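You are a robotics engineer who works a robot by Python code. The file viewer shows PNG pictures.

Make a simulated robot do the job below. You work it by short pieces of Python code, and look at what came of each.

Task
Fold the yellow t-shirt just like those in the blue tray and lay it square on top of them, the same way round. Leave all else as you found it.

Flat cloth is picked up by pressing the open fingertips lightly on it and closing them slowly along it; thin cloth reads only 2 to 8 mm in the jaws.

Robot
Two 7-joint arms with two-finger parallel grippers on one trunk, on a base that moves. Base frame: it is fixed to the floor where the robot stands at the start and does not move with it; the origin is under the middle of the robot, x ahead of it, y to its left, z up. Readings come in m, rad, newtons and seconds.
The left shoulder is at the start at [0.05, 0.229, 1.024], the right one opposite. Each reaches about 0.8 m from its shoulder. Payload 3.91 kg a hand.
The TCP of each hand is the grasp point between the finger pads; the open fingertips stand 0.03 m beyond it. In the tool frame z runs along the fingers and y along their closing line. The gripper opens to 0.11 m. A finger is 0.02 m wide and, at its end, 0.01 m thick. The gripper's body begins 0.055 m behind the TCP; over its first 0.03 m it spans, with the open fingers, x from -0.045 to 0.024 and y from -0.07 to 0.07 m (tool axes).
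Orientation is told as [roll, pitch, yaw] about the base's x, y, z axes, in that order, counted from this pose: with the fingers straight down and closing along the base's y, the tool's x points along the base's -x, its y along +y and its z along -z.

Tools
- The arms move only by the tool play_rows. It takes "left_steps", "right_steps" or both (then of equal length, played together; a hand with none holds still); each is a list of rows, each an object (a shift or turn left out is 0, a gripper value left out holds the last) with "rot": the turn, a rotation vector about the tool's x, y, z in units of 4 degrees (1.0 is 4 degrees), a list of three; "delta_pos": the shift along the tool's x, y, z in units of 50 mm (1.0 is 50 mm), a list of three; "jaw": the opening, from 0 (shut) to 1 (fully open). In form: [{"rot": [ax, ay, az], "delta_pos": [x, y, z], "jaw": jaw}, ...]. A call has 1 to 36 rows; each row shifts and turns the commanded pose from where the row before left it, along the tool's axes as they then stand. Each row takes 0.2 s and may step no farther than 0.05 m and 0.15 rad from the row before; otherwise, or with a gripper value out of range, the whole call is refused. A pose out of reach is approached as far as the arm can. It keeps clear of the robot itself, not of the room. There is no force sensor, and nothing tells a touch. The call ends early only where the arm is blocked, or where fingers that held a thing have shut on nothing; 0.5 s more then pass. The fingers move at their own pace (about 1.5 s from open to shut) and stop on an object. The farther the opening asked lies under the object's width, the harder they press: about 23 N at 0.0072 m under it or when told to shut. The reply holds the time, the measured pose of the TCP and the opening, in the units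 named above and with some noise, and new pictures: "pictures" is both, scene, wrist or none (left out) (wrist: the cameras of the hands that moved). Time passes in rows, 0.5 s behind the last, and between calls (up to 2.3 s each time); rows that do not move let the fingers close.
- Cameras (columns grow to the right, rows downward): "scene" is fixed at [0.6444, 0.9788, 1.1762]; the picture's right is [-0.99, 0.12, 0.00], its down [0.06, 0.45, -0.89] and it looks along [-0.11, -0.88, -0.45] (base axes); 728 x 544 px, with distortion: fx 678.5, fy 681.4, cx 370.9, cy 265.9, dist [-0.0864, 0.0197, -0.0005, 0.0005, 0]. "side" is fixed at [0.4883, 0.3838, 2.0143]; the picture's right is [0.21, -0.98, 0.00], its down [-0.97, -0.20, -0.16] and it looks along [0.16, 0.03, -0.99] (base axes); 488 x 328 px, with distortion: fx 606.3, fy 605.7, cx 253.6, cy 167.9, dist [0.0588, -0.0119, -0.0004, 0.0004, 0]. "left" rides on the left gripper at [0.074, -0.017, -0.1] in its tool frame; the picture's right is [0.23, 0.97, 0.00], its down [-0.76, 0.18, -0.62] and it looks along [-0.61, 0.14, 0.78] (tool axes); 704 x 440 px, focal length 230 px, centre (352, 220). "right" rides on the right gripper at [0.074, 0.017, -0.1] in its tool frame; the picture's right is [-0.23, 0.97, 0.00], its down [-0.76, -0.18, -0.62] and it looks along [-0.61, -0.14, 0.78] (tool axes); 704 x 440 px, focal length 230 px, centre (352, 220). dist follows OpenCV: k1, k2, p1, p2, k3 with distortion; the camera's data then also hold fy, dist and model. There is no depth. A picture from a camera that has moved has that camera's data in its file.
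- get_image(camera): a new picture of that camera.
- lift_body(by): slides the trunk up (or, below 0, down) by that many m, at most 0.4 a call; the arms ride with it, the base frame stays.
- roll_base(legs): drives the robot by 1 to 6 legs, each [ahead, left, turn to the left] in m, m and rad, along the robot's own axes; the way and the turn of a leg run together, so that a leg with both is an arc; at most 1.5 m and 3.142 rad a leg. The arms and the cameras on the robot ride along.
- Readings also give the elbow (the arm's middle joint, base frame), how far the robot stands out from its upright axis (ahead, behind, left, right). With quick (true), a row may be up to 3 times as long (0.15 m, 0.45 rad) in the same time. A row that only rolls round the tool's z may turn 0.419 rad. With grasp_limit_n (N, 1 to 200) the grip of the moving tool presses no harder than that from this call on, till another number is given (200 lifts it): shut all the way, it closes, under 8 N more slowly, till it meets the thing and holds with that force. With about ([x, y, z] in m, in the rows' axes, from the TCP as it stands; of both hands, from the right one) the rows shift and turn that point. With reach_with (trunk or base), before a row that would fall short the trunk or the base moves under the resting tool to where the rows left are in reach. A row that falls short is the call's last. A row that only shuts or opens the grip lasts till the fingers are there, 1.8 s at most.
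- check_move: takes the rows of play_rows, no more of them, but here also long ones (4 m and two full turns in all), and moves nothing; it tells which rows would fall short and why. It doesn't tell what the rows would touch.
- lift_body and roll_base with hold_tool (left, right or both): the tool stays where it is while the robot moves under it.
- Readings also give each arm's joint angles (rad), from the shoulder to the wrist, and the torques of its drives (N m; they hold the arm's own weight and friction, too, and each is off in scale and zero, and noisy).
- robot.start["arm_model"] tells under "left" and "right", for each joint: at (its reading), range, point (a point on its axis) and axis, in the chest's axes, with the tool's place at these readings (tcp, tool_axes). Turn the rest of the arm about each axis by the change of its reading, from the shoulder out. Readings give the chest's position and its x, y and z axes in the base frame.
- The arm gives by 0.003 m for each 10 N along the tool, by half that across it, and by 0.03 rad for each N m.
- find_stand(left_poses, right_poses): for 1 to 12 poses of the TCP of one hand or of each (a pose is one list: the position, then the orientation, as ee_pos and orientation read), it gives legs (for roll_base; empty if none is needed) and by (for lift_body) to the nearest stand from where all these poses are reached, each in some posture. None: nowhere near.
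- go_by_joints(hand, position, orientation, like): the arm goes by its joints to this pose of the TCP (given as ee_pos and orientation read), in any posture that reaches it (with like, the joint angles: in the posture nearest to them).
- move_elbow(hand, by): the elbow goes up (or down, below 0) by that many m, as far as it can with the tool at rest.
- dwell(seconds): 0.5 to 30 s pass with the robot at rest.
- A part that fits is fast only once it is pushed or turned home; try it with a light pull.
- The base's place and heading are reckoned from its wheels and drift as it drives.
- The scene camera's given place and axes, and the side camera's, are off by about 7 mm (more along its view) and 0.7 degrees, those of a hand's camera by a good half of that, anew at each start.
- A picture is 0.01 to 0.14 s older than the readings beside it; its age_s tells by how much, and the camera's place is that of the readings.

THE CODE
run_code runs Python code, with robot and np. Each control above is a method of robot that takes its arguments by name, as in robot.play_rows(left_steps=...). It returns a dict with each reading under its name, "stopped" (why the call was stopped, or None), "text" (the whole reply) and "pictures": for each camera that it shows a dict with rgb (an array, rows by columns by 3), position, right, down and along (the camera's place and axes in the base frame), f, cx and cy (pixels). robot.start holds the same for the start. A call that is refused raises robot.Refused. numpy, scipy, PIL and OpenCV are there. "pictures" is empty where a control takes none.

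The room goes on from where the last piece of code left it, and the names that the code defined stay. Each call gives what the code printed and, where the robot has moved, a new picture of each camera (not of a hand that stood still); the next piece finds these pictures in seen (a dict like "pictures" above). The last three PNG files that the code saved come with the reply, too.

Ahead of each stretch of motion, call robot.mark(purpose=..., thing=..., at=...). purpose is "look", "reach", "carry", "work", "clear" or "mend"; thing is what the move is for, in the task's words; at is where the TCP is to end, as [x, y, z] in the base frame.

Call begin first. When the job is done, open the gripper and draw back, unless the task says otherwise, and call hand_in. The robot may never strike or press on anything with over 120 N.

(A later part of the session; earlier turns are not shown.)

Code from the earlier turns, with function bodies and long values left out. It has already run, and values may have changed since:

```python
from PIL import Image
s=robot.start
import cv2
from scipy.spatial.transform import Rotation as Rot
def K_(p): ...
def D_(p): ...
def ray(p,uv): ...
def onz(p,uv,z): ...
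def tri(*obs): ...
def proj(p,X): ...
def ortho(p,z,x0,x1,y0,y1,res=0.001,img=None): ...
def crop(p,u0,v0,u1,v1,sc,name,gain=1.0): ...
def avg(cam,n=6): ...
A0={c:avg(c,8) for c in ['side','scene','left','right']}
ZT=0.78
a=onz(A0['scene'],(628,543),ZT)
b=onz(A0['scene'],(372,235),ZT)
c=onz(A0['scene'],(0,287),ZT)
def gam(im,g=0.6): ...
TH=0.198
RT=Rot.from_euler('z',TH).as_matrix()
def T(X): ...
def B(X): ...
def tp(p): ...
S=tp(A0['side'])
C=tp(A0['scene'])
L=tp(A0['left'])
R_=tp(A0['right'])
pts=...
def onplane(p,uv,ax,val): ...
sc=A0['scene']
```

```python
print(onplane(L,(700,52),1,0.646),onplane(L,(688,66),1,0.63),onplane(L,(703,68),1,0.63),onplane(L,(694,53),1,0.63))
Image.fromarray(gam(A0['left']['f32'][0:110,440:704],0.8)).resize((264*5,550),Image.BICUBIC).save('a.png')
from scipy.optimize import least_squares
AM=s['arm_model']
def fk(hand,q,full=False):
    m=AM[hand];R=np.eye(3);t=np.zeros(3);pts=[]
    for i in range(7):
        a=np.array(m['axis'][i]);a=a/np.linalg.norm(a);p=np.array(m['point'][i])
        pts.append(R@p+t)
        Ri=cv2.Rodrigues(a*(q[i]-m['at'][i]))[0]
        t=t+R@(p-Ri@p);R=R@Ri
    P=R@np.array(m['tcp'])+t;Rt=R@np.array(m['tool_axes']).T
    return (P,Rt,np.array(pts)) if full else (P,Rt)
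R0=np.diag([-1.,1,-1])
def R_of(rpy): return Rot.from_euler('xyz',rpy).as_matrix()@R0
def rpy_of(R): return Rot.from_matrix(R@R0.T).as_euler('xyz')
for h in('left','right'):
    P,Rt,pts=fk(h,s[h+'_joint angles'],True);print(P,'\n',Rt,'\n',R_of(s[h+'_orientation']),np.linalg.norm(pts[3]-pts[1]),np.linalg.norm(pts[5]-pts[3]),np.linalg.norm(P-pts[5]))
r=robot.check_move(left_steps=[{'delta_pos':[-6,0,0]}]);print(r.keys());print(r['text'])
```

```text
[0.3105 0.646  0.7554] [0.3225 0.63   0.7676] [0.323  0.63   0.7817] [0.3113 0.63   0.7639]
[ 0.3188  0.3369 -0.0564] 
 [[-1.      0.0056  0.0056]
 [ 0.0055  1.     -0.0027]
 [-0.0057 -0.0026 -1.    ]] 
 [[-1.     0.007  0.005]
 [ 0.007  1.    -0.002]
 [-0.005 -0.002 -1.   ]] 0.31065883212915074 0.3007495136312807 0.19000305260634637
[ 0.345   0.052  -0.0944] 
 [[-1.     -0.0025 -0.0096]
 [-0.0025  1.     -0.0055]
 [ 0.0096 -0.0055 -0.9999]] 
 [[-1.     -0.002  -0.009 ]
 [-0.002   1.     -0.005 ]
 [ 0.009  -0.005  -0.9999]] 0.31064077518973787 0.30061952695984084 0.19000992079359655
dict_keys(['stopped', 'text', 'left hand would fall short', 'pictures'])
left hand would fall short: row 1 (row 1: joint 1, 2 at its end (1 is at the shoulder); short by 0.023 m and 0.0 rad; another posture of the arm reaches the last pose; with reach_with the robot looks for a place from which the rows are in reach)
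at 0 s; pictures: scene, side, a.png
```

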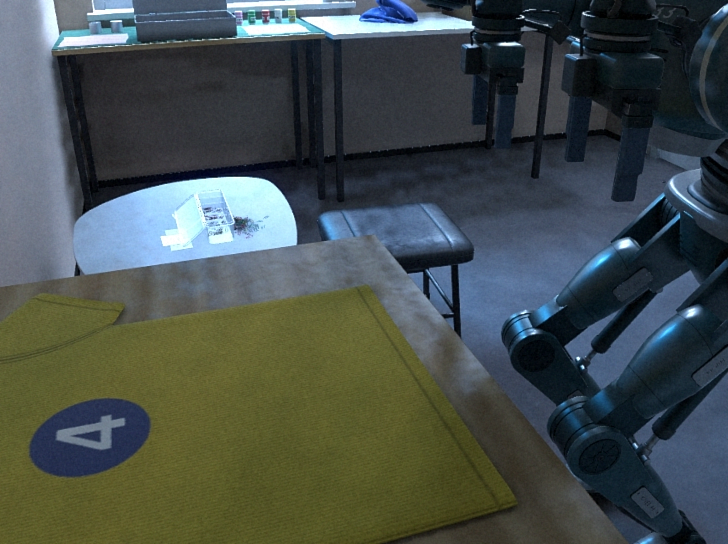

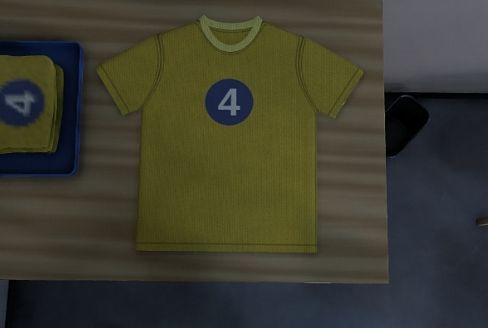

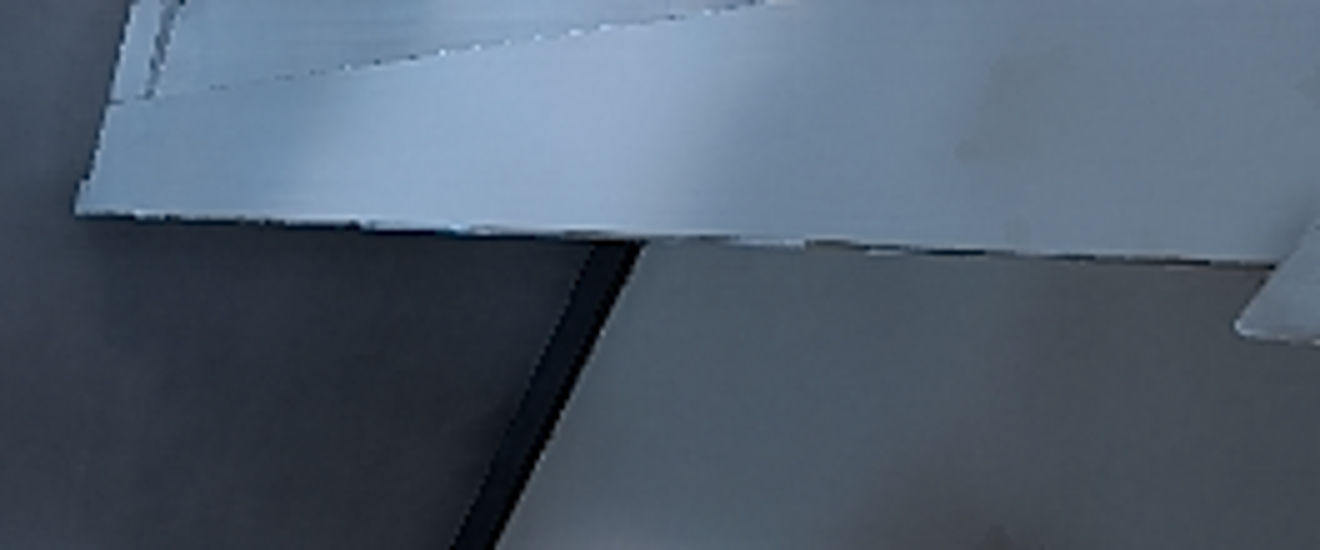

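```python
def Rz(a): return Rot.from_euler('z',a).as_matrix()
def Rx(a): return Rot.from_euler('x',a).as_matrix()
def Ry(a): return Rot.from_euler('y',a).as_matrix()
rad=np.radians
def ori(yaw,fwd=0,left=0):
    "table frame: fingers down, turned by yaw, then fingers leaned toward +u (fwd) and +v (left), degrees"
    v=np.array([rad(left),-rad(fwd),0.]); return Rot.from_rotvec(v).as_matrix()@Rz(rad(yaw))@R0
def ik(hand,P,Rt,q0,w=0.02):
    lo,hi=np.array(AM[hand]['range']).T
    def f(q):
        p,R=fk(hand,q)
        return np.r_[(p-P)*10,Rot.from_matrix(R@Rt.T).as_rotvec()*2,w*(q-q0),0.01*((q-(lo+hi)/2)/((hi-lo)/2))**3]
    r=least_squares(f,np.clip(q0,lo+.02,hi-.02),bounds=(lo+.01,hi-.01),max_nfev=60)
    p,R=fk(hand,r.x)
    return r.x,np.linalg.norm(p-P),np.linalg.norm(Rot.from_matrix(R@Rt.T).as_rotvec())
def test(hand,stand,P,Rt,q0,pr=True,name=''):
    u,v,psi,h=stand;Rr=Rz(rad(psi));o=np.array([u,v,h])
    q,e,er=ik(hand,Rr.T@(np.array(P)-o),Rr.T@Rt,np.array(q0))
    el=Rr@fk(hand,q,True)[2][3]+o
    if pr: print(name,hand,np.round(q,2),'err %.3f %.2f'%(e,er),'elbow',np.round(el,2))
    return q
qL=np.array(s['left_joint angles']);qR=np.array(s['right_joint angles'])
st1=(0.35,0.29,35,1.17);st2=(0.34,0.32,0,1.17)
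seq=[(st1,(0.61,0.426,0.95),ori(0,0),(1.0,0.426,0.95),ori(0,20)),
(st1,(0.62,0.426,0.81),ori(0,0),(1.04,0.426,0.81),ori(0,20)),
(st1,(0.62,0.426,1.0),ori(0,0),(1.04,0.426,1.0),ori(0,20)),
(st1,(0.63,0.47,1.18),ori(-15,0),(1.03,0.36,1.18),ori(-15,15)),
(st1,(0.70,0.60,1.19),ori(-55,10,14),(0.94,0.26,1.19),ori(-55,10,14)),
(st2,(0.85,0.55,1.19),ori(-90,20),(0.85,0.13,1.19),ori(-90,20)),
(st2,(1.02,0.55,1.17),ori(-90,45),(1.02,0.13,1.17),ori(-90,45)),
(st2,(0.8,0.55,0.97),ori(-90,45),(0.8,0.13,0.97),ori(-90,45)),
(st2,(0.64,0.55,0.815),ori(-90,45),(0.64,0.13,0.815),ori(-90,45)),
(st2,(0.90,0.55,0.81),ori(-90,0),(0.98,0.21,0.81),ori(-90,0)),
(st2,(0.74,0.55,0.82),ori(-90,30),(0.66,0.21,0.82),ori(-90,30)),
]
for i,(st,pl,rl,pr_,rr) in enumerate(seq):
    qL=test('left',st,pl,rl,qL,name=i);qR=test('right',st,pr_,rr,qR,name=i)
```

```text
0 left [-1.14  2.56  1.12  2.35  1.67 -0.86  1.06] err 0.089 0.32 elbow [0.37 0.78 1.27]
0 right [ 1.6   0.62 -1.75  1.31  1.29 -1.33  1.35] err 0.000 0.00 elbow [0.83 0.15 1.17]
1 left [-1.14  2.56  0.75  2.34  1.38 -0.54  1.09] err 0.158 0.38 elbow [0.37 0.78 1.27]
1 right [ 1.32  0.45 -1.76  0.87  1.24 -1.05  1.2 ] err 0.000 0.00 elbow [0.82 0.19 1.1 ]
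2 left [-1.14  2.56  1.27  2.3   1.78 -0.98  1.03] err 0.080 0.32 elbow [0.37 0.78 1.28]
2 right [ 1.64  0.57 -1.68  1.1   1.33 -1.39  1.17] err 0.000 0.00 elbow [0.83 0.16 1.19]
3 left [-0.96  2.56  1.57  2.03  2.17 -1.38  0.6 ] err 0.055 0.26 elbow [0.35 0.76 1.33]
3 right [ 1.95  0.65 -1.59  1.05  1.5  -1.76  1.23] err 0.000 0.00 elbow [0.82 0.13 1.26]
4 left [-1.05  2.56  1.57  1.83  1.75 -1.54 -0.34] err 0.041 0.19 elbow [0.36 0.77 1.3 ]
4 right [ 2.03  1.16 -1.51  1.65  1.75 -1.74  2.11] err 0.000 0.00 elbow [ 0.78 -0.02  1.23]
5 left [-0.99  2.33  1.41  1.66  1.73 -1.56 -0.74] err 0.000 0.00 elbow [0.58 0.76 1.29]
5 right [ 2.03  0.72 -1.56  1.65  1.66 -1.65  2.5 ] err 0.000 0.00 elbow [ 0.61 -0.1   1.28]
6 left [-1.13  2.53  1.27  1.28  1.41 -1.02 -0.81] err 0.000 0.00 elbow [0.63 0.71 1.28]
6 right [ 1.88  0.55 -1.64  1.27  1.25 -1.15  2.38] err 0.000 0.00 elbow [ 0.65 -0.05  1.25]
7 left [-1.14  2.15  0.82  2.31  0.6  -1.04  0.11] err 0.000 0.00 elbow [0.56 0.8  1.23]
7 right [ 1.31  0.98 -1.54  2.3   0.56 -1.37  2.99] err 0.000 0.00 elbow [ 0.57 -0.16  1.12]
8 left [-1.14  2.56  0.04  2.5  -0.17 -1.05  1.06] err 0.044 0.18 elbow [0.63 0.72 1.26]
8 right [ 0.12  0.98 -1.18  2.42 -0.34 -1.35  2.99] err 0.000 0.00 elbow [ 0.42 -0.16  0.98]
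9 left [-1.14  2.56  0.47  1.63  1.99 -0.55 -0.9 ] err 0.079 0.21 elbow [0.64 0.71 1.26]
9 right [ 1.23 -0.15 -0.58  0.14  0.5  -1.32  1.81] err 0.008 0.04 elbow [0.68 0.15 1.08]
10 left [-1.14  2.56  0.29  2.21  0.35 -0.71  0.7 ] err 0.016 0.05 elbow [0.64 0.72 1.26]
10 right [-0.04  0.39 -0.77  2.32 -0.14 -1.66  2.4 ] err 0.000 0.00 elbow [ 0.39 -0.01  0.88]
at 0 s; pictures: none, as the robot has not moved
```

```python
qR0=np.array(s['right_joint angles'])
P,Rt=fk('right',qR0)
for sg in ([1,1,-1,1,-1,1,-1],[1,1,1,1,1,1,1],[1,1,-1,1,1,1,-1],[1,1,1,1,-1,1,-1],[1,1,-1,1,-1,-1,-1],[1,1,1,1,1,1,-1]):
    p,R,pts=fk('left',qR0*sg,True);print(sg,p,pts[3],np.round(rpy_of(R),2))
```

```text
[1, 1, -1, 1, -1, 1, -1] [ 0.2737  0.5654 -0.108 ] [0.3497 0.2848 0.0595] [-0.05  0.01  0.23]
[1, 1, 1, 1, 1, 1, 1] [ 0.345  -0.0521 -0.0944] [0.3543 0.2455 0.0604] [ 0.01  0.01 -0.  ]
[1, 1, -1, 1, 1, 1, -1] [0.2104 0.5213 0.2524] [0.3497 0.2848 0.0595] [ 3.01  0.44 -2.75]
[1, 1, 1, 1, -1, 1, -1] [ 0.2715 -0.0079  0.2641] [0.3543 0.2455 0.0604] [ 2.88 -0.41  0.05]
[1, 1, -1, 1, -1, -1, -1] [0.2877 0.5459 0.269 ] [0.3497 0.2848 0.0595] [-2.97  0.    0.41]
[1, 1, 1, 1, 1, 1, -1] [ 0.3451 -0.0521 -0.0944] [0.3543 0.2455 0.0604] [-0.   -0.01  2.96]
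at 0 s; pictures: none, as the robot has not moved
```

```python
qL=qR0.copy();qR=qR0.copy()
for i,(st,pl,rl,pr_,rr) in enumerate(seq):
    qL=test('left',st,pl,rl,qL,name=i);qR=test('right',st,pr_,rr,qR,name=i)
```

```text
0 left [ 1.58  0.14 -1.68  2.01  1.53 -1.47  1.26] err 0.000 0.00 elbow [0.5  0.7  1.17]
0 right [ 1.6   0.62 -1.75  1.31  1.29 -1.33  1.35] err 0.000 0.00 elbow [0.83 0.15 1.17]
1 left [ 1.33  0.09 -1.91  1.82  1.24 -1.29  1.2 ] err 0.000 0.00 elbow [0.5  0.69 1.09]
1 right [ 1.32  0.45 -1.76  0.87  1.24 -1.05  1.2 ] err 0.000 0.00 elbow [0.82 0.19 1.1 ]
2 left [ 1.66  0.14 -1.58  1.97  1.65 -1.54  1.23] err 0.000 0.00 elbow [0.5 0.7 1.2]
2 right [ 1.64  0.57 -1.68  1.1   1.33 -1.39  1.17] err 0.000 0.00 elbow [0.83 0.16 1.19]
3 left [ 1.94  0.21 -1.3   1.75  2.   -1.83  0.77] err 0.000 0.00 elbow [0.47 0.71 1.29]
3 right [ 1.95  0.65 -1.59  1.05  1.5  -1.76  1.23] err 0.000 0.00 elbow [0.82 0.13 1.26]
4 left [ 2.    0.33 -1.47  1.58  1.69 -1.81 -0.32] err 0.000 0.00 elbow [0.43 0.73 1.3 ]
4 right [ 2.03  1.16 -1.51  1.65  1.75 -1.74  2.11] err 0.000 0.00 elbow [ 0.78 -0.02  1.23]
5 left [ 1.97  0.81 -1.48  1.66  1.62 -1.69 -0.72] err 0.000 0.00 elbow [0.6  0.76 1.26]
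5 right [ 2.03  0.72 -1.56  1.65  1.66 -1.65  2.5 ] err 0.000 0.00 elbow [ 0.61 -0.1   1.28]
6 left [ 1.83  0.63 -1.56  1.28  1.23 -1.17 -0.85] err 0.000 0.00 elbow [0.64 0.72 1.24]
6 right [ 1.88  0.55 -1.64  1.27  1.25 -1.15  2.38] err 0.000 0.00 elbow [ 0.65 -0.05  1.25]
7 left [ 1.44  1.12 -1.69  2.31  0.59 -1.22 -0.17] err 0.000 0.00 elbow [0.54 0.82 1.15]
7 right [ 1.31  0.98 -1.54  2.3   0.56 -1.37  2.99] err 0.000 0.00 elbow [ 0.57 -0.16  1.12]
8 left [ 0.86  1.15 -1.98  2.43 -0.31 -1.31  0.25] err 0.000 0.00 elbow [0.49 0.82 1.07]
8 right [ 0.12  0.98 -1.18  2.42 -0.34 -1.35  2.99] err 0.000 0.00 elbow [ 0.42 -0.16  0.98]
9 left [ 1.08  0.53 -1.24  1.13  1.16 -1.45 -1.02] err 0.000 0.00 elbow [0.64 0.69 1.04]
9 right [ 1.23 -0.15 -0.58  0.14  0.5  -1.32  1.81] err 0.008 0.04 elbow [0.68 0.15 1.08]
10 left [ 0.65  1.04 -1.23  2.19  0.44 -1.23 -0.34] err 0.000 0.00 elbow [0.5  0.81 1.04]
10 right [-0.04  0.39 -0.77  2.32 -0.14 -1.66  2.4 ] err 0.000 0.00 elbow [ 0.39 -0.01  0.88]
at 0 s; pictures: none, as the robot has not moved
```

```python
def show(r):
    print('t',r['time_s'],'stopped',r['stopped'])
    for h in('left','right'):
        R=RT.T@R_of(r[h+'_orientation'])
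        print(h,'T',T(r[h+'_ee_pos']),'z-axis',R[:,2].round(3),'y-axis',R[:,1].round(3),'w',r[h+'_gripper_width'],'\n   q',r[h+'_joint angles'],'tau',r[h+'_joint torques'],'elb',T(r[h+'_elbow']).round(2))
    xy=r['robot x, y, heading'];print('base T',T([xy[0],xy[1],0])[:2],'psi',round(np.degrees(xy[2]-TH),2),'chest',T(r['chest position']),r['stands out'])
robot.mark(purpose='reach',thing='yellow t-shirt',at=B([0.62,0.426,0.81]).tolist())
r=robot.lift_body(by=0.12);show(r)
hz=r['chest position'][2]
tgt=np.array([0.39,0.24,1.09]);o=[0,-0.42,0]
q,e,er=ik('left',tgt-[0,0,hz],R_of(o),np.array([1.6,0.4,-1.6,1.9,1.5,-1.4,1.3]));print(q,e,er,fk('left',q,True)[2][3])
r=robot.go_by_joints(hand='left',position=tgt.tolist(),orientation=o,like=q.tolist());show(r)
last=r
```

```text
t 2.0 stopped None
left T [0.3787 0.2672 1.0863] z-axis [ 0.004 -0.003 -1.   ] y-axis [ 0.204  0.979 -0.002] w 0.11 
   q [-0.052, 1.951, 0.353, 2.18, 2.047, -1.576, 0.682] tau [8.89, 6.48, 5.25, -2.49, -0.1, -0.14, 0.12] elb [0.17 0.49 1.26]
right T [ 0.3489 -0.0172  1.0488] z-axis [-0.01  -0.003 -1.   ] y-axis [ 0.195  0.981 -0.005] w 0.11 
   q [1.758, 0.117, -1.45, 1.756, 1.791, -1.681, 1.66] tau [12.99, 1.11, 6.87, -1.17, 0.09, -0.17, -0.03] elb [ 0.3  -0.31  1.2 ]
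base T [0.0019 0.0001] psi -11.4 chest [-0.     -0.0002  1.1435] [0.41, 0.3, 0.59, 0.3]
[ 1.8685  1.1471 -1.4248  2.289   1.5556 -1.6297  1.1376] 1.8745625523045126e-05 5.1405265892827334e-05 [0.1882 0.5035 0.0454]
t 6.1 stopped None
left T [0.43   0.1584 1.0899] z-axis [ 0.401 -0.085 -0.912] y-axis [ 0.2    0.98  -0.004] w 0.11 
   q [1.808, 1.145, -1.358, 2.29, 1.545, -1.651, 1.134] tau [11.5, -0.58, 5.37, -1.75, -0.42, 0.06, 0.12] elb [0.29 0.46 1.18]
right T [ 0.3489 -0.0174  1.0494] z-axis [-0.01  -0.003 -1.   ] y-axis [ 0.195  0.981 -0.005] w 0.11 
   q [1.763, 0.119, -1.454, 1.756, 1.794, -1.677, 1.658] tau [13.5, 0.83, 6.51, -1.67, 0.02, -0.11, -0.13] elb [ 0.3  -0.31  1.21]
base T [0.0019 0.0001] psi -11.4 chest [-0.     -0.0001  1.1437] [0.41, 0.3, 0.56, 0.3]
at 6 s; pictures: scene, right, left, side
```

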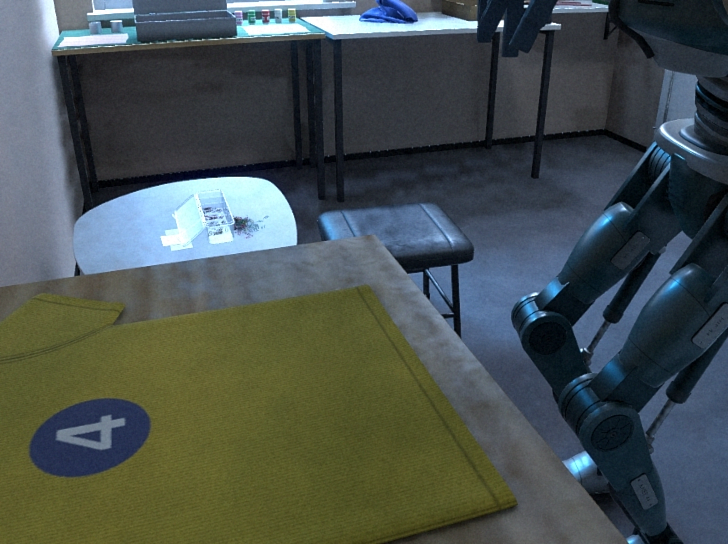

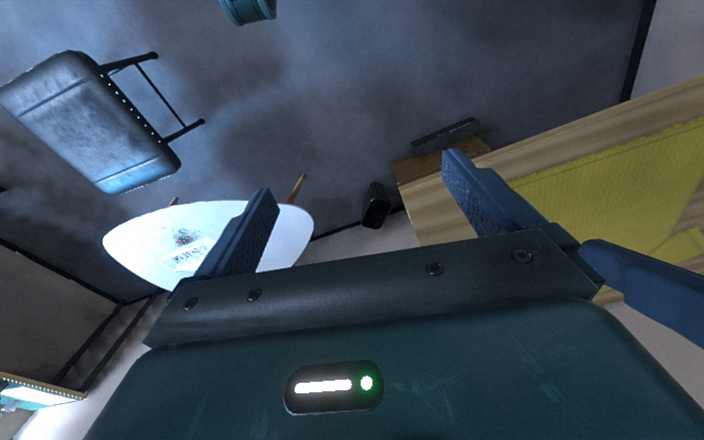

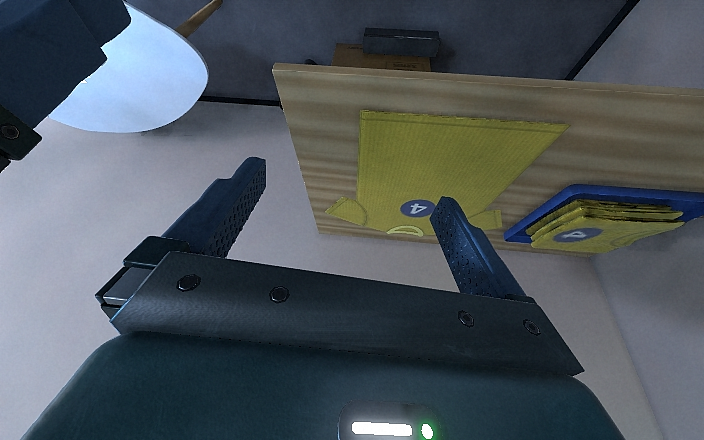

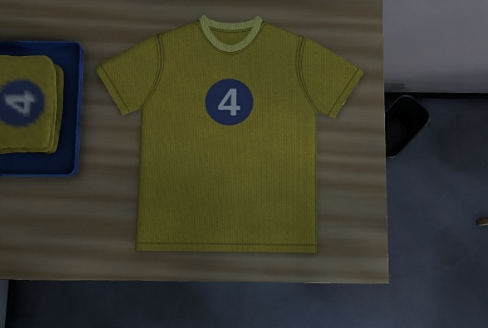

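```python
A1={c:avg(c,8) for c in ['left','right','scene']}
L1=tp(A1['left'])
Image.fromarray(gam(A1['left']['f32'][170:270,490:704],0.7)).rotate(180).resize((214*7,700),Image.BICUBIC).save('a.png')
Image.fromarray(gam(A1['left']['f32'][50:270,260:600],0.7)).resize((340*4,880),Image.BICUBIC).save('b.png')
Image.fromarray(gam(ortho(L1,0.848,0.7,1.05,0.6,1.05,0.0005),0.7)).save('c.png')
sc=A1['scene']
for n,uv,y in [('kneeLfront',(560,405),0.13),('kneeRfront',(512,315),-0.13),('thighR',(612,205),-0.13),('thighL',(680,268),0.13),('thighR2',(650,150),-0.13),('plate',(655,132),0),('chest',(612,30),0),('wheel',(565,462),-0.13)]:
    print(n,onplane(sc,uv,1,y))
```

```text
kneeLfront [0.2212 0.13   0.4606]
kneeRfront [ 0.2248 -0.13    0.48  ]
thighR [ 0.0515 -0.13    0.7058]
thighL [0.0595 0.13   0.7065]
thighR2 [-0.0056 -0.13    0.8108]
plate [0.0675 0.     0.8832]
chest [0.1654 0.     1.0395]
wheel [ 0.0552 -0.13    0.0717]
at 6 s; pictures: a.png, b.png, c.png
```

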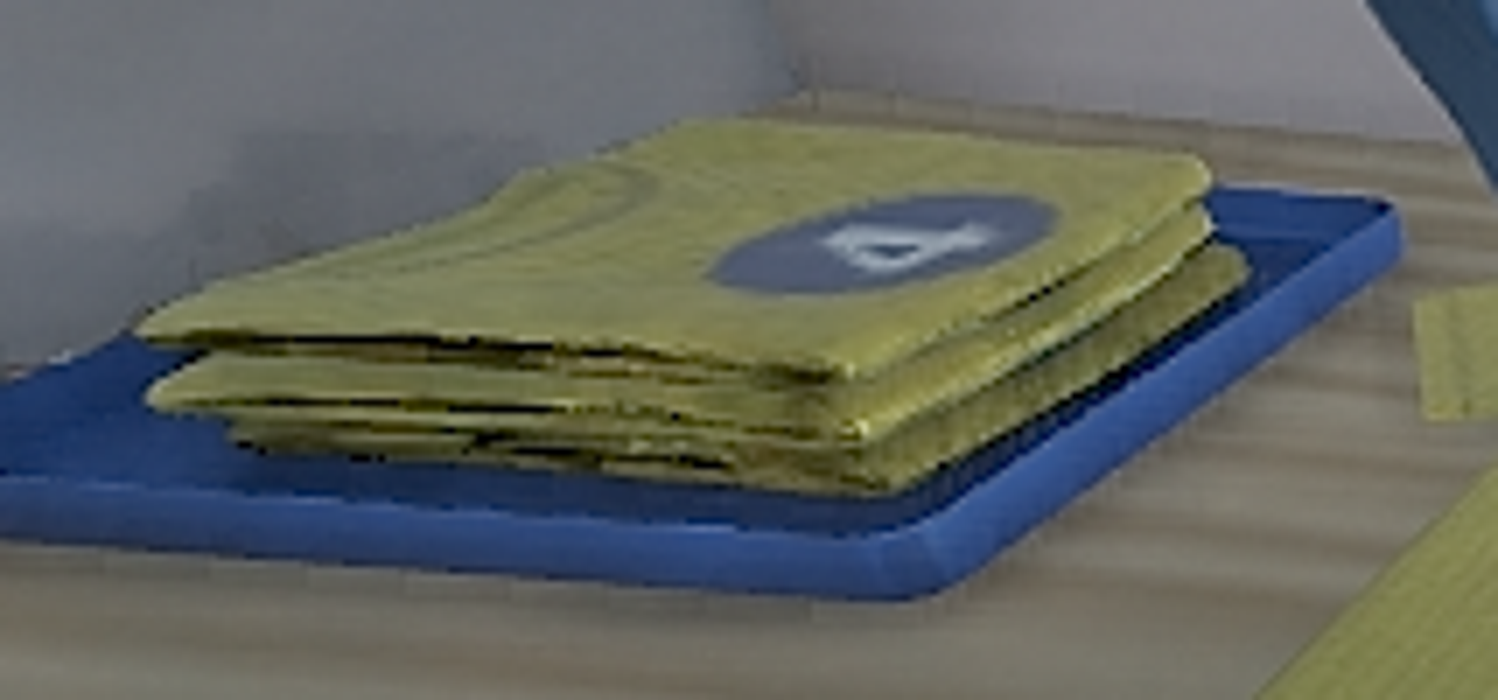

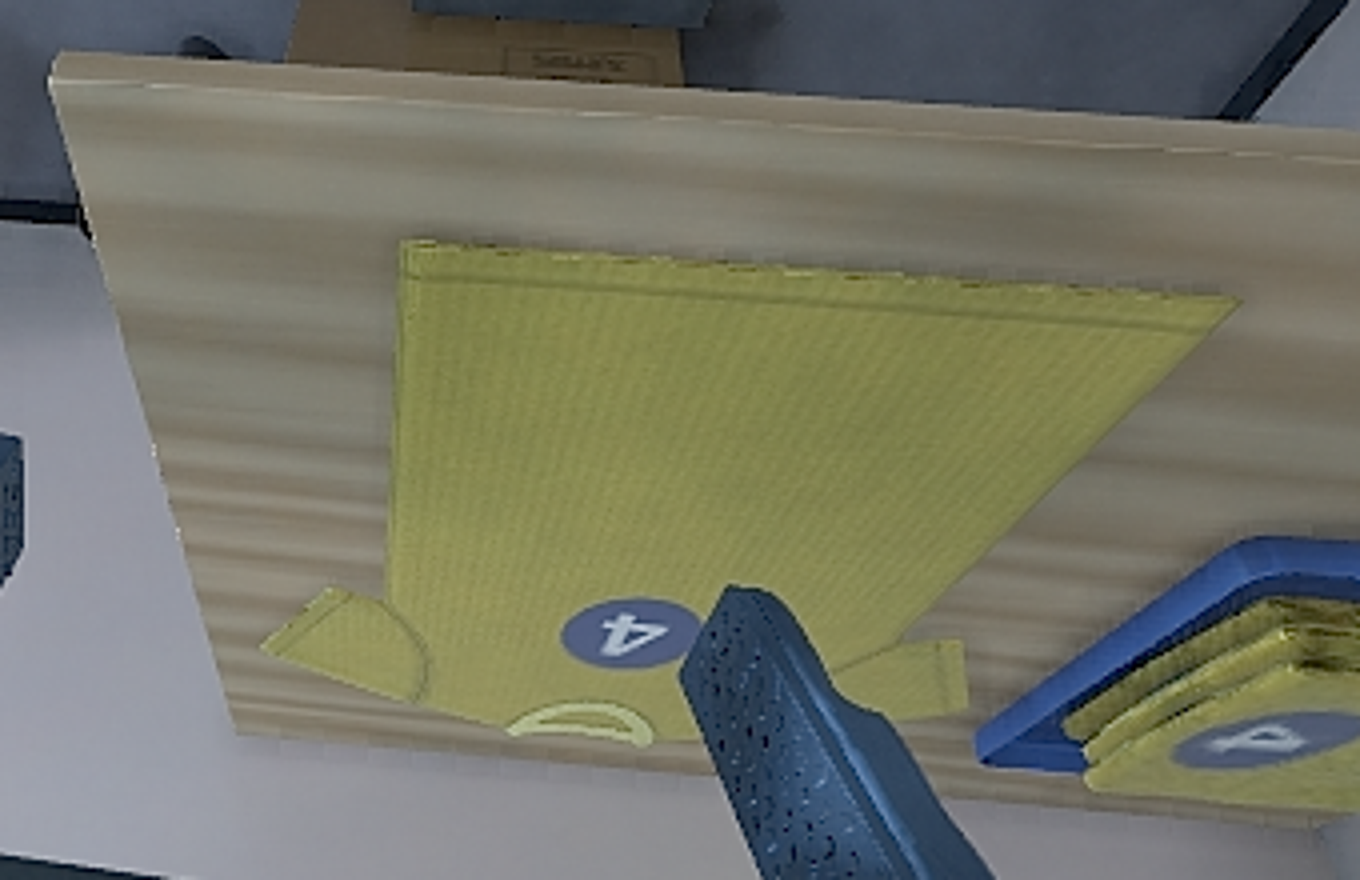

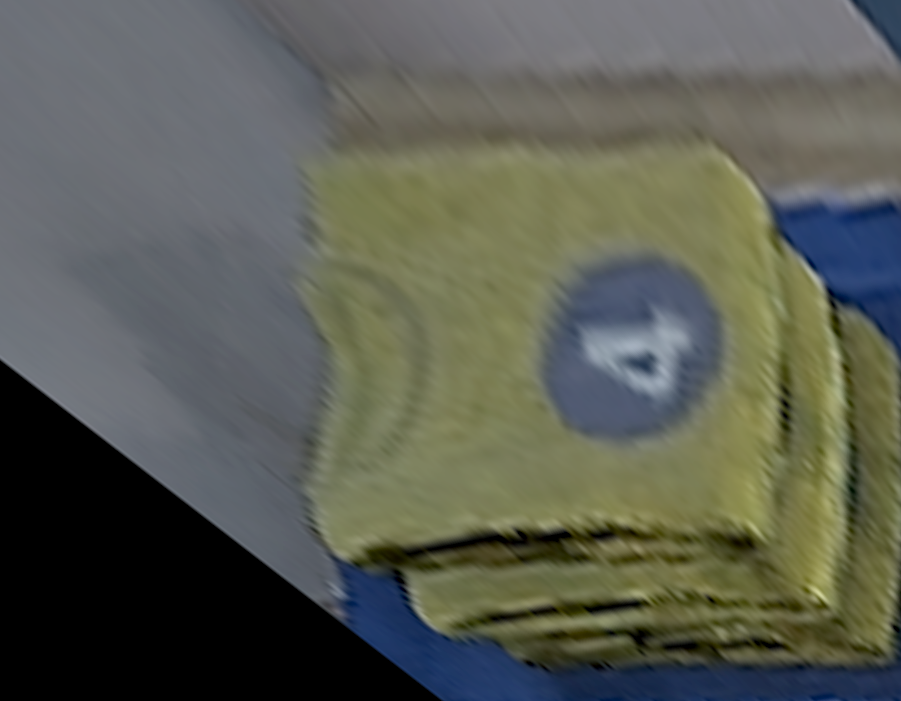

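```python
def px(uv,sc,o=(0,0)): return ((uv[0]+.5)/sc-.5+o[0],(uv[1]+.5)/sc-.5+o[1])
Image.fromarray(gam(A1['right']['f32'][60:320,380:704],0.7)).resize((324*4,260*4),Image.BICUBIC).save('a.png')
Image.fromarray(gam(A0['right']['f32'][110:360,380:704],0.7)).resize((324*4,250*4),Image.BICUBIC).save('b.png')
Image.fromarray(gam(A0['scene']['f32'][0:220,440:700],0.7)).resize((260*5,220*5),Image.BICUBIC).save('c.png')
```

```text
at 6 s; pictures: a.png, b.png, c.png
```

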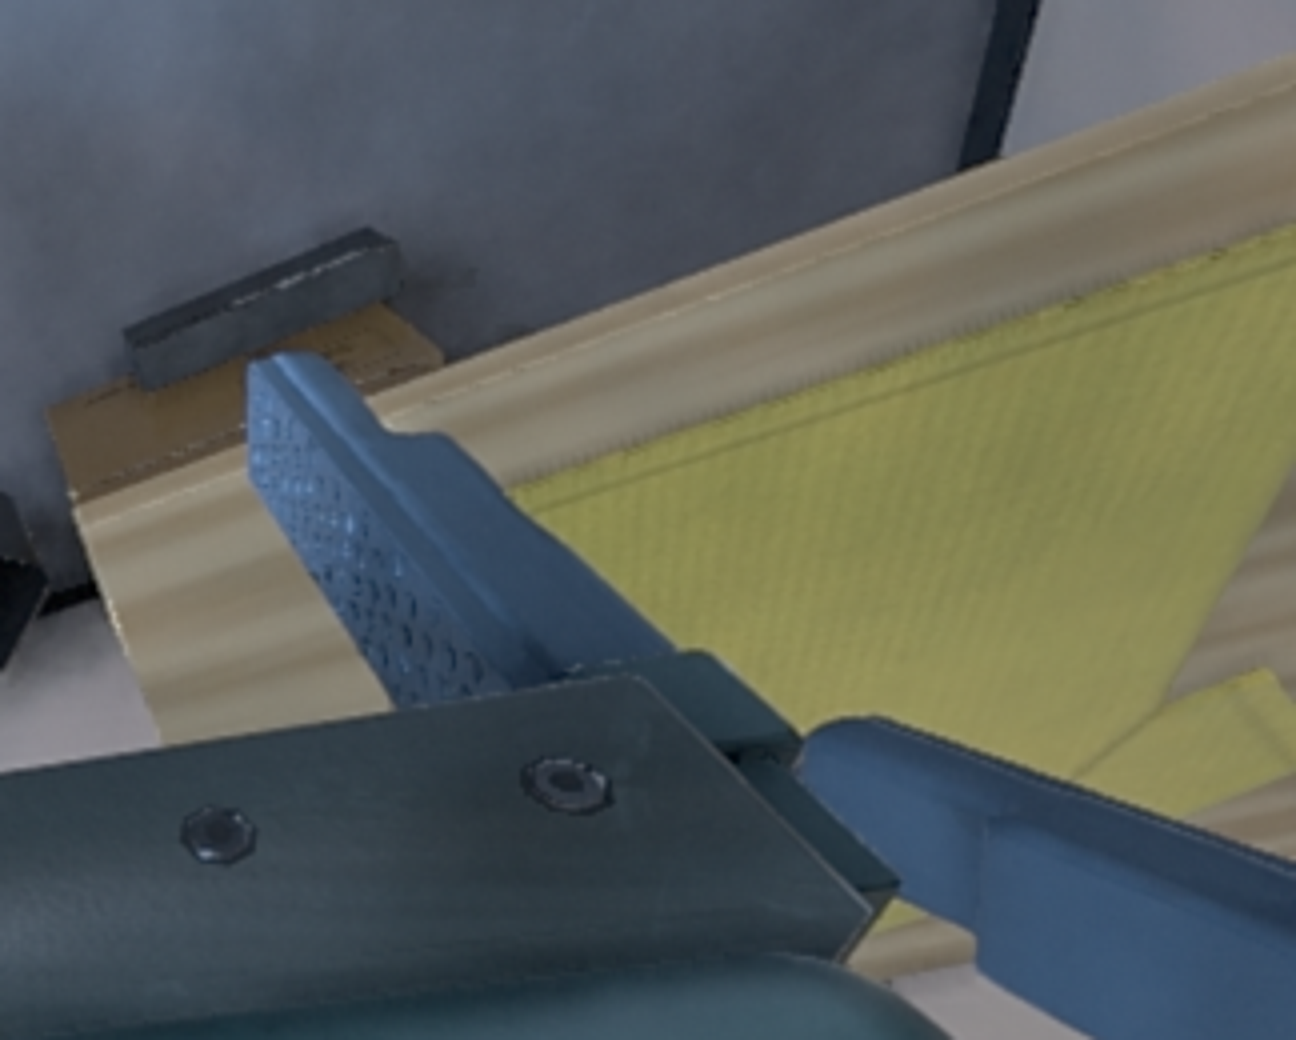

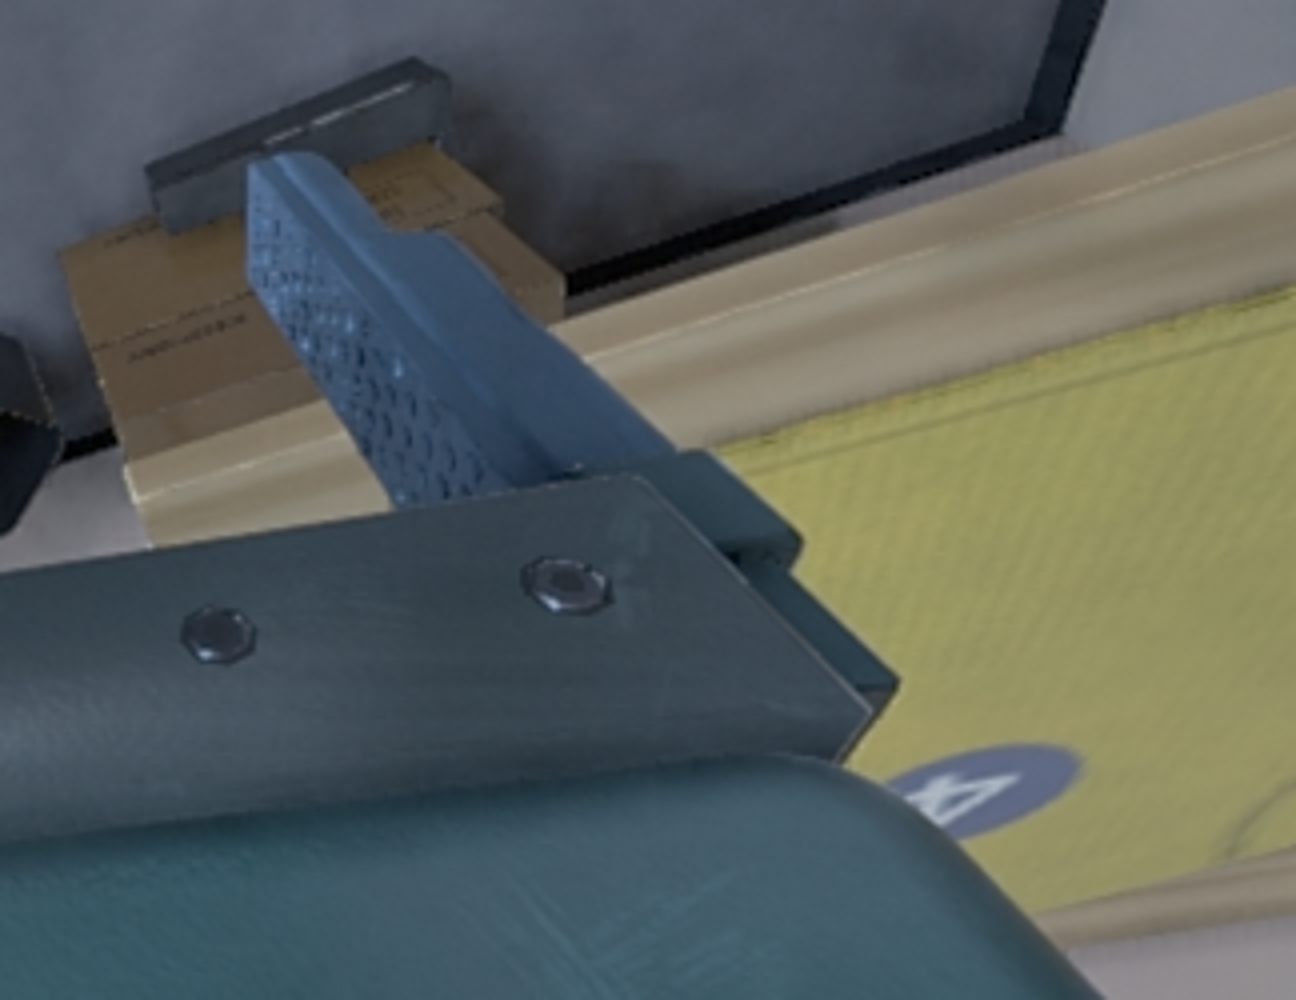

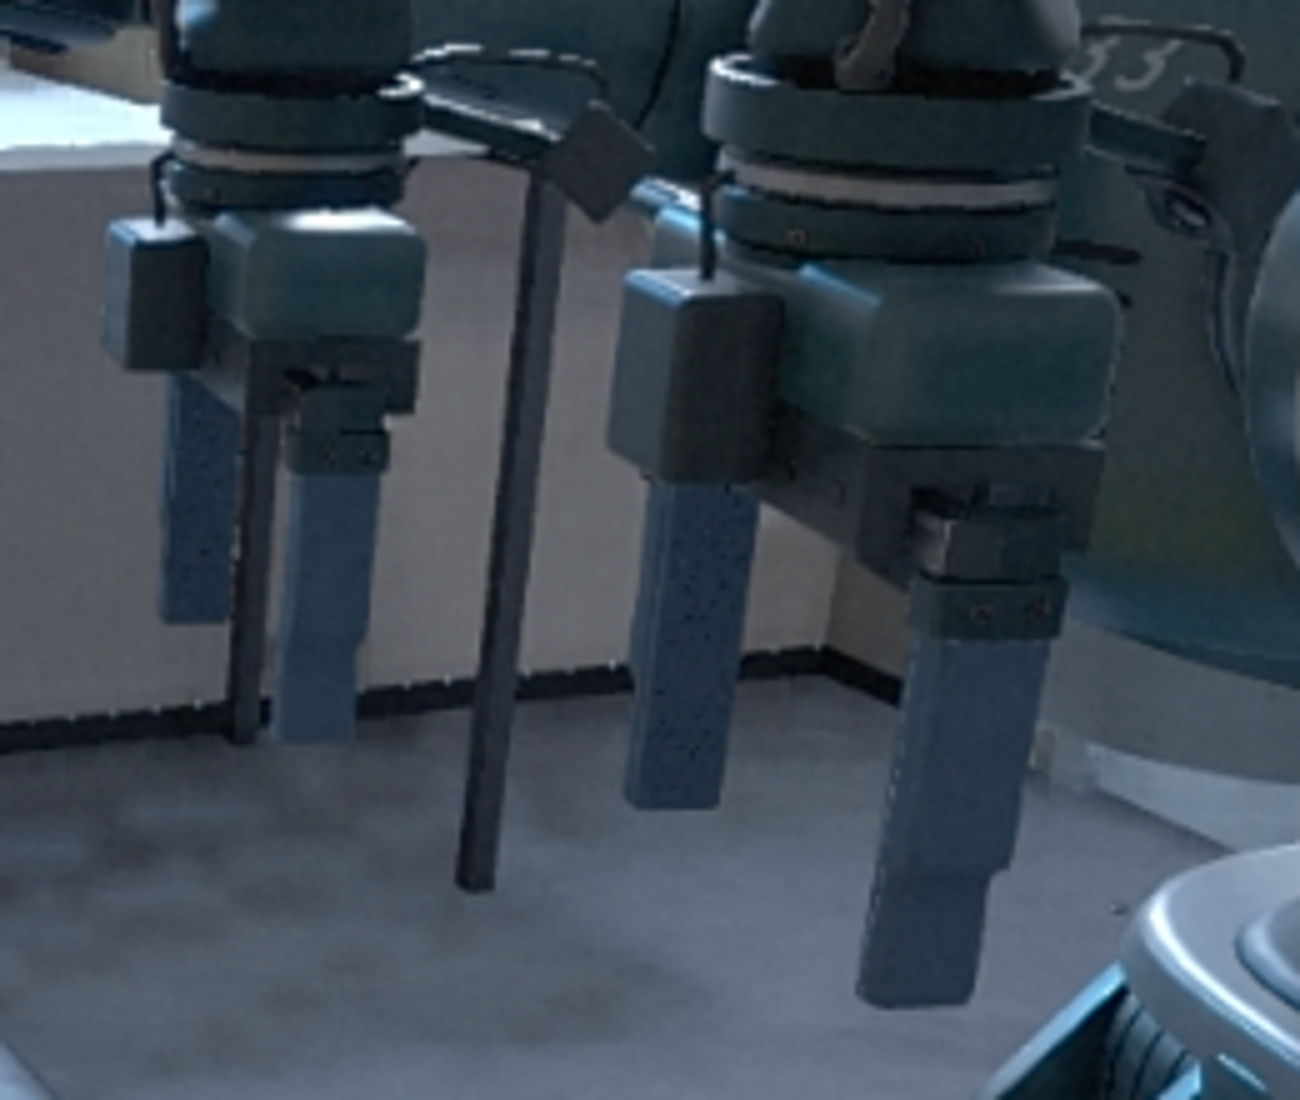

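```python
R1=tp(A1['right'])
def corr(p,d):
    q=dict(p);M=np.stack([p['right'],p['down'],p['along']],1)
    q['position']=p['position']+M@d[:3];M2=M@Rot.from_rotvec(d[3:6]).as_matrix()
    q['right'],q['down'],q['along']=M2.T;return q
def toolpose(r,h): return T(r[h+'_ee_pos']),RT.T@R_of(r[h+'_orientation'])
names=['hemL','hemR','pitL','pitR','slLb','slLt','slRb','slRt','colL','colR','prt','tabc','tabfar']
obs=[]
for k in names:
    if k in pts if isinstance(pts,dict) else False: pass
sp=dict(hemL=(409,750),hemR=(951,757),pitL=(424,327),pitR=(950,335),slLb=(371,346),slLt=(289,209),slRb=(1005,354),slRt=(1091,213),colL=(611,45),colR=(777,47),prt=(688,306),tabc=(1166,850))
for k,uv in sp.items(): obs.append(('side',S,k,px(uv,3),0.5))
for k,uv in dict(hemR=(738,570),hemL=(1033,1006),slRt=(82,587),slRb=(248,608),pitR=(228,650),tabc=(748,470),prt=(182,873)).items(): obs.append(('scene',C,k,px(uv,2),1.0))
for k,uv in dict(tabc=(51,80),hemR=(400,243),hemL=(1241,299),slRb=(333,588),slRt=(260,649),slLb=(962,641),slLt=(970,708),pitL=(900,642),pitR=(388,607),prt=(633,634),tabfar=(237,733),colR=(507,735),colL=(650,745)).items(): obs.append(('left',L1,k,px(uv,4,(260,50)),0.6))
obs.append(('left',L,'hemR',px((556,496),2),0.7))
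for k,uv in dict(tabc=(78,524),pitL=(1163,705),slLb=(1270,669)).items(): obs.append(('right',R1,k,px(uv,4,(380,60)),0.8))
obs.append(('right',R_,'tabc',px((134,500),4,(380,110)),0.8))
fixed=[]
pl,Rl=toolpose(s,'left');pr,Rr=toolpose(s,'right')
for (P_,Rm,loc,uv) in [(pl,Rl,(0,0.065,0.03),(920,1008)),(pl,Rl,(0,-0.055,0.03),(676,808)),(pr,Rr,(0,0.065,0.03),(315,742)),(pr,Rr,(0,-0.055,0.03),(198,623))]:
    fixed.append(('scene',C,P_+Rm@np.array(loc),px(uv,5,(440,0)),2.5))
fixed.append(('right',R_,pr+Rr@np.array([0.009,0.055,0.03]),px((252,163),4,(380,110)),1.5))
fixed.append(('right',R_,pr+Rr@np.array([-0.009,0.055,0.03]),px((248,280),4,(380,110)),1.5))
fixed.append(('left',L,pl+Rl@np.array([0.009,0.055,0.03]),px((247,66),4,(380,180)),1.5))
fixed.append(('left',L,pl+Rl@np.array([-0.009,0.055,0.03]),px((198,152),4,(380,180)),1.5))
cams=['side','scene','left','right']
x0=np.r_[np.zeros(24),0.78,np.concatenate([onz(S,px(sp[k],3),0.783)[:2] if k in sp else [1.15,0.01] for k in names])]
def unpack(x):
    return {c:x[6*i:6*i+6] for i,c in enumerate(cams)},{k:np.r_[x[25+2*i:27+2*i],x[24]+(0 if k.startswith('tab') else 0.003)] for i,k in enumerate(names)}
def res(x):
    d,Pn=unpack(x);o=[]
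    for c,p,k,uv,sg in obs: o+=list((proj(corr(p,d[c]),Pn[k])[0]-uv)/sg)
    for c,p,X,uv,sg in fixed: o+=list((proj(corr(p,d[c]),X)[0]-uv)/sg)
    for c in cams:
        k=1 if c in('side','scene') else 0.55
        o+=list(d[c][:3]/(k*np.array([0.004,0.004,0.007])))+list(d[c][3:]/(k*0.008))
    return np.array(o)
sol=least_squares(res,x0);CD,PN=unpack(sol.x)
print('z',sol.x[24],'cost',sol.cost,len(sol.fun));print(CD)
for k,v in PN.items(): print(k,v)
print(np.round(sol.fun,1))
Sc=corr(S,CD['side']);L1c=corr(L1,CD['left']);Lc=corr(L,CD['left'])
def pa(uv): return (703-((uv[0]+.5)/7-.5),269-((uv[1]+.5)/7-.5))
print('stack print',tri((Sc,px((148,513),7,(0,30))),(L1c,pa((882,243)))))
print('4 apex',tri((Sc,px((35,475),7,(0,30))),(L1c,pa((822,236)))))
```

```text
z 0.7768636602939316 cost 44.780857188865994 114
{'side': array([ 0.0021, -0.0008, -0.0028, -0.0004,  0.0069, -0.0018]), 'scene': array([ 0.0031, -0.0022,  0.0098, -0.001 ,  0.0082, -0.0028]), 'left': array([-0.0018, -0.0049, -0.0001,  0.0094, -0.0019,  0.0033]), 'right': array([-0.0019,  0.0012,  0.0017, -0.0104,  0.0045,  0.0042])}
hemL [0.5903 0.5066 0.7799]
hemR [0.5889 0.1415 0.7799]
pitL [0.8829 0.508  0.7799]
pitR [0.8827 0.1415 0.7799]
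slLb [0.8694 0.5454 0.7799]
slLt [0.9674 0.6061 0.7799]
slRb [0.87   0.102  0.7799]
slRt [0.9698 0.0405 0.7799]
colL [1.0922 0.3839 0.7799]
colR [1.093  0.2627 0.7799]
prt [0.9019 0.3251 0.7799]
tabc [ 0.5296 -0.0007  0.7769]
tabfar [ 1.1441 -0.0013  0.7769]
[ 0.1 -0.   0.8  0.2  0.5  0.4 -0.6 -0.6 -0.7 -0.3  0.   0.   0.5 -1.1
  0.4  1.8 -1.1  0.6  1.1  0.1 -0.5 -1.  -0.2 -0.1 -1.8  0.  -0.2 -0.
 -1.7 -0.   1.3  1.6 -0.1 -0.3  1.2 -0.4  0.8 -0.8 -0.5 -0.3  0.  -0.8
  0.2 -0.  -0.4 -0.1  0.4  0.6  0.3 -1.2  0.   0.1 -0.7  0.7 -0.7 -2.1
  0.1  0.9  0.  -0.   2.1  0.9 -2.4  1.4  1.6 -1.3  1.1  1.7  1.3  0.6
 -1.1 -0.1 -0.1  0.3 -0.1 -0.4  0.3 -0.3  0.9  0.6  0.5  0.4 -0.7  0.2
 -0.3 -1.6 -0.5  0.5 -0.2  0.3  0.5 -0.2 -0.4 -0.1  0.9 -0.2  0.8 -0.5
  1.4 -0.1  1.  -0.4 -0.8 -2.2 -0.   2.1 -0.4  0.8 -0.9  0.5  0.5 -2.4
  1.   1. ]
stack print (array([0.8753, 0.7363, 0.8378]), [0.0013, 0.0013])
4 apex (array([0.8875, 0.771 , 0.8319]), [0.0014, 0.0014])
at 6 s; pictures: none, as the robot has not moved
```

```python
from scipy.interpolate import PchipInterpolator
from scipy.spatial.transform import Slerp
ZT=0.777
DR=dict(R=np.eye(3),t=np.zeros(3))   # true table frame from odometric table frame
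def Wp(X): return DR['R']@T(X)+DR['t']
def Bp(X): return B(DR['R'].T@(np.array(X,float)-DR['t']))
def pose(r,h): return Wp(r[h+'_ee_pos']),DR['R']@RT.T@R_of(r[h+'_orientation'])
def wcam(p,name,drift=True):
    q=corr(tp(p),CD[name])
    if name in('left','right') and drift:
        q['position']=DR['R']@q['position']+DR['t']
        for k in('right','down','along'): q[k]=DR['R']@q[k]
    return q
JAW={'left':1.0,'right':1.0}
def dense(h,keys,start=None):
    P0_,R0_=start if start is not None else pose(last,h)
    ks=[0]+[k[0] for k in keys];Ps=[P0_]+[np.array(k[1],float) for k in keys];Rs=[R0_]+[k[2] for k in keys]
    js=[JAW[h]]
    for k in keys: js.append(js[-1] if len(k)<4 or k[3] is None else k[3]/0.11)
    n=np.arange(ks[-1]+1)
    P=PchipInterpolator(ks,np.array(Ps))(n) if len(ks)>2 else np.array([np.interp(n,ks,np.array(Ps)[:,i]) for i in range(3)]).T
    Rm=Slerp(ks,Rot.from_matrix(np.array(Rs)))(n).as_matrix()
    return P,Rm,np.interp(n,ks,js)
def rows_of(P,Rm,J):
    out=[]
    for i in range(1,len(P)):
        dp=Rm[i-1].T@(P[i]-P[i-1]);rv=Rot.from_matrix(Rm[i-1].T@Rm[i]).as_rotvec()
        assert np.linalg.norm(dp)<=0.0499 and np.linalg.norm(rv)<=0.1499,(i,np.linalg.norm(dp),np.linalg.norm(rv))
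        out.append(dict(delta_pos=(dp/0.05).tolist(),rot=(rv/rad(4)).tolist(),jaw=float(np.clip(J[i],0,1))))
    return out
GOAL={}
def move(left=None,right=None,check=False,force=False,**kw):
    global last
    a={};D={}
    for h,k in(('left',left),('right',right)):
        if k is not None: D[h]=dense(h,k) if isinstance(k,list) else k;a[h+'_steps']=rows_of(*D[h])
    c=robot.check_move(**a)
    bad={k:v for k,v in c.items() if 'fall short' in k and v and not str(v).startswith(('no','none'))}
    if check or (bad and not force): print('CHECK:',c['text']);return None
    r=robot.play_rows(**a,**kw);last=r
    for h in D:
        JAW[h]=D[h][2][-1];GOAL[h]=(D[h][0][-1],D[h][1][-1]);p,R=pose(r,h)
        print(h,'at',p,'err',p-D[h][0][-1],'rot',Rot.from_matrix(R@D[h][1][-1].T).as_rotvec().round(3),'w',r[h+'_gripper_width'],'q',np.round(r[h+'_joint angles'],2),'elb',Wp(r[h+'_elbow']).round(2))
    print('t',r['time_s'],'stopped',r['stopped'])
    return r
st1=(0.35,0.28,35)
def rel(P,Rm,st,cur):
    M=Rz(rad(cur[2]-st[2]));return M@(np.array(P)-[st[0],st[1],0])+[cur[0],cur[1],0],M@Rm
cur=(0.002,0,-11.4)
VC=0.324;VL=VC+0.092
pl,rl=rel((0.63,VL,0.97),ori(0,0),st1,cur);pr,rr=rel((0.99,VL-0.02,0.99),ori(180,15),st1,cur)
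p0,r0=pose(last,'right');q0,_=pose(last,'left')
print(pl,pr,Rot.from_matrix(rr@r0.T).as_rotvec())
kl=[(6,q0+[0,-0.005,0],pose(last,'left')[1]),(19,pl,rl,0.06)]
kr=[(19,pr,rr,0.06)]
move(kl,kr,check=True)
```

```text
[ 0.2936 -0.109   0.97  ] [ 0.5274 -0.3835  0.99  ] [-0.29    0.167   2.5099]
CHECK: every row is in reach
at 6 s; pictures: scene, side
```

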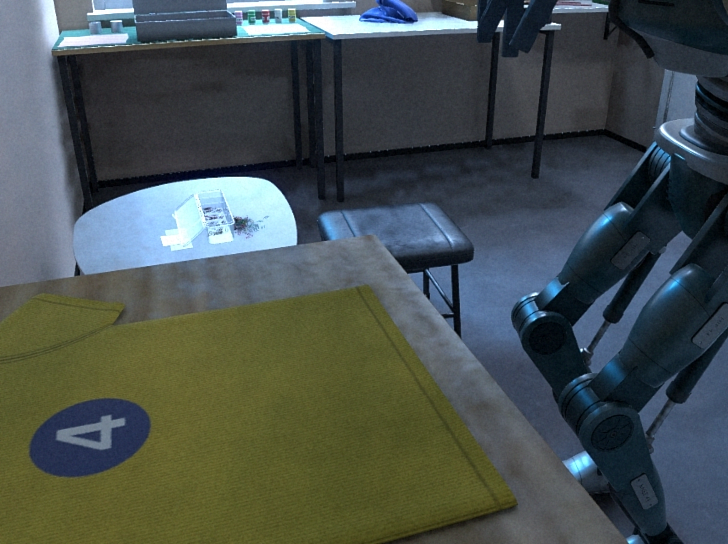

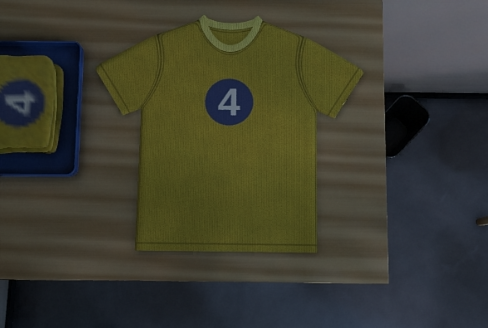

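```python
def move(left=None,right=None,check=False,force=False,**kw):
    global last
    a={};D={}
    for h,k in(('left',left),('right',right)):
        if k is not None: D[h]=dense(h,k) if isinstance(k,list) else k;a[h+'_steps']=rows_of(*D[h])
    c=robot.check_move(**a)
    bad='every row is in reach' not in c['text']
    if check or (bad and not force):
        print('CHECK:',c['text'])
        if not check: raise RuntimeError('not played')
        return None
    r=robot.play_rows(**a,**kw);last=r
    for h in D:
        JAW[h]=D[h][2][-1];GOAL[h]=(D[h][0][-1],D[h][1][-1]);p,R=pose(r,h)
        print(h,'at',p,'err',p-D[h][0][-1],'rot',Rot.from_matrix(R@D[h][1][-1].T).as_rotvec().round(3),'w',r[h+'_gripper_width'],'q',np.round(r[h+'_joint angles'],2),'elb',Wp(r[h+'_elbow']).round(2))
    print('t',r['time_s'],'stopped',r['stopped'],'chest z',r['chest position'][2])
    return r
robot.mark(purpose='reach',thing='yellow t-shirt',at=B([0.607,VL,0.81]).tolist())
r=move(kl,kr);show(r)
```

```text
left at [ 0.2941 -0.1089  0.9688] err [ 0.0005  0.0001 -0.0012] rot [0.01  0.003 0.003] w 0.0601 q [ 1.62  0.12 -1.56  1.92  1.62 -1.58  1.19] elb [0.4  0.17 1.16]
right at [ 0.5271 -0.3836  0.99  ] err [-0.0002 -0.0001  0.    ] rot [-0.004 -0.     0.002] w 0.06 q [ 1.68  0.68 -1.65  1.34  1.4  -1.5  -1.87] elb [ 0.22 -0.46  1.17]
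t 10.3 stopped None chest z 1.1436
t 10.3 stopped None
left T [ 0.2941 -0.1089  0.9688] z-axis [-0.003  0.01  -1.   ] y-axis [0.722 0.692 0.005] w 0.0601 
   q [1.616, 0.119, -1.56, 1.92, 1.625, -1.58, 1.194] tau [15.94, 0.84, 6.25, 0.03, -0.24, 0.0, 0.17] elb [0.4  0.17 1.16]
right T [ 0.5271 -0.3836  0.99  ] z-axis [ 0.179 -0.191 -0.965] y-axis [-0.722 -0.691  0.003] w 0.06 
   q [1.677, 0.684, -1.648, 1.339, 1.4, -1.504, -1.873] tau [16.26, -0.19, 6.51, -0.44, -0.28, -0.13, -0.06] elb [ 0.22 -0.46  1.17]
base T [0.0019 0.0001] psi -11.4 chest [-0.0001  0.      1.1436] [0.64, 0.3, 0.3, 0.47]
at 10 s; pictures: scene, right, left, side
```

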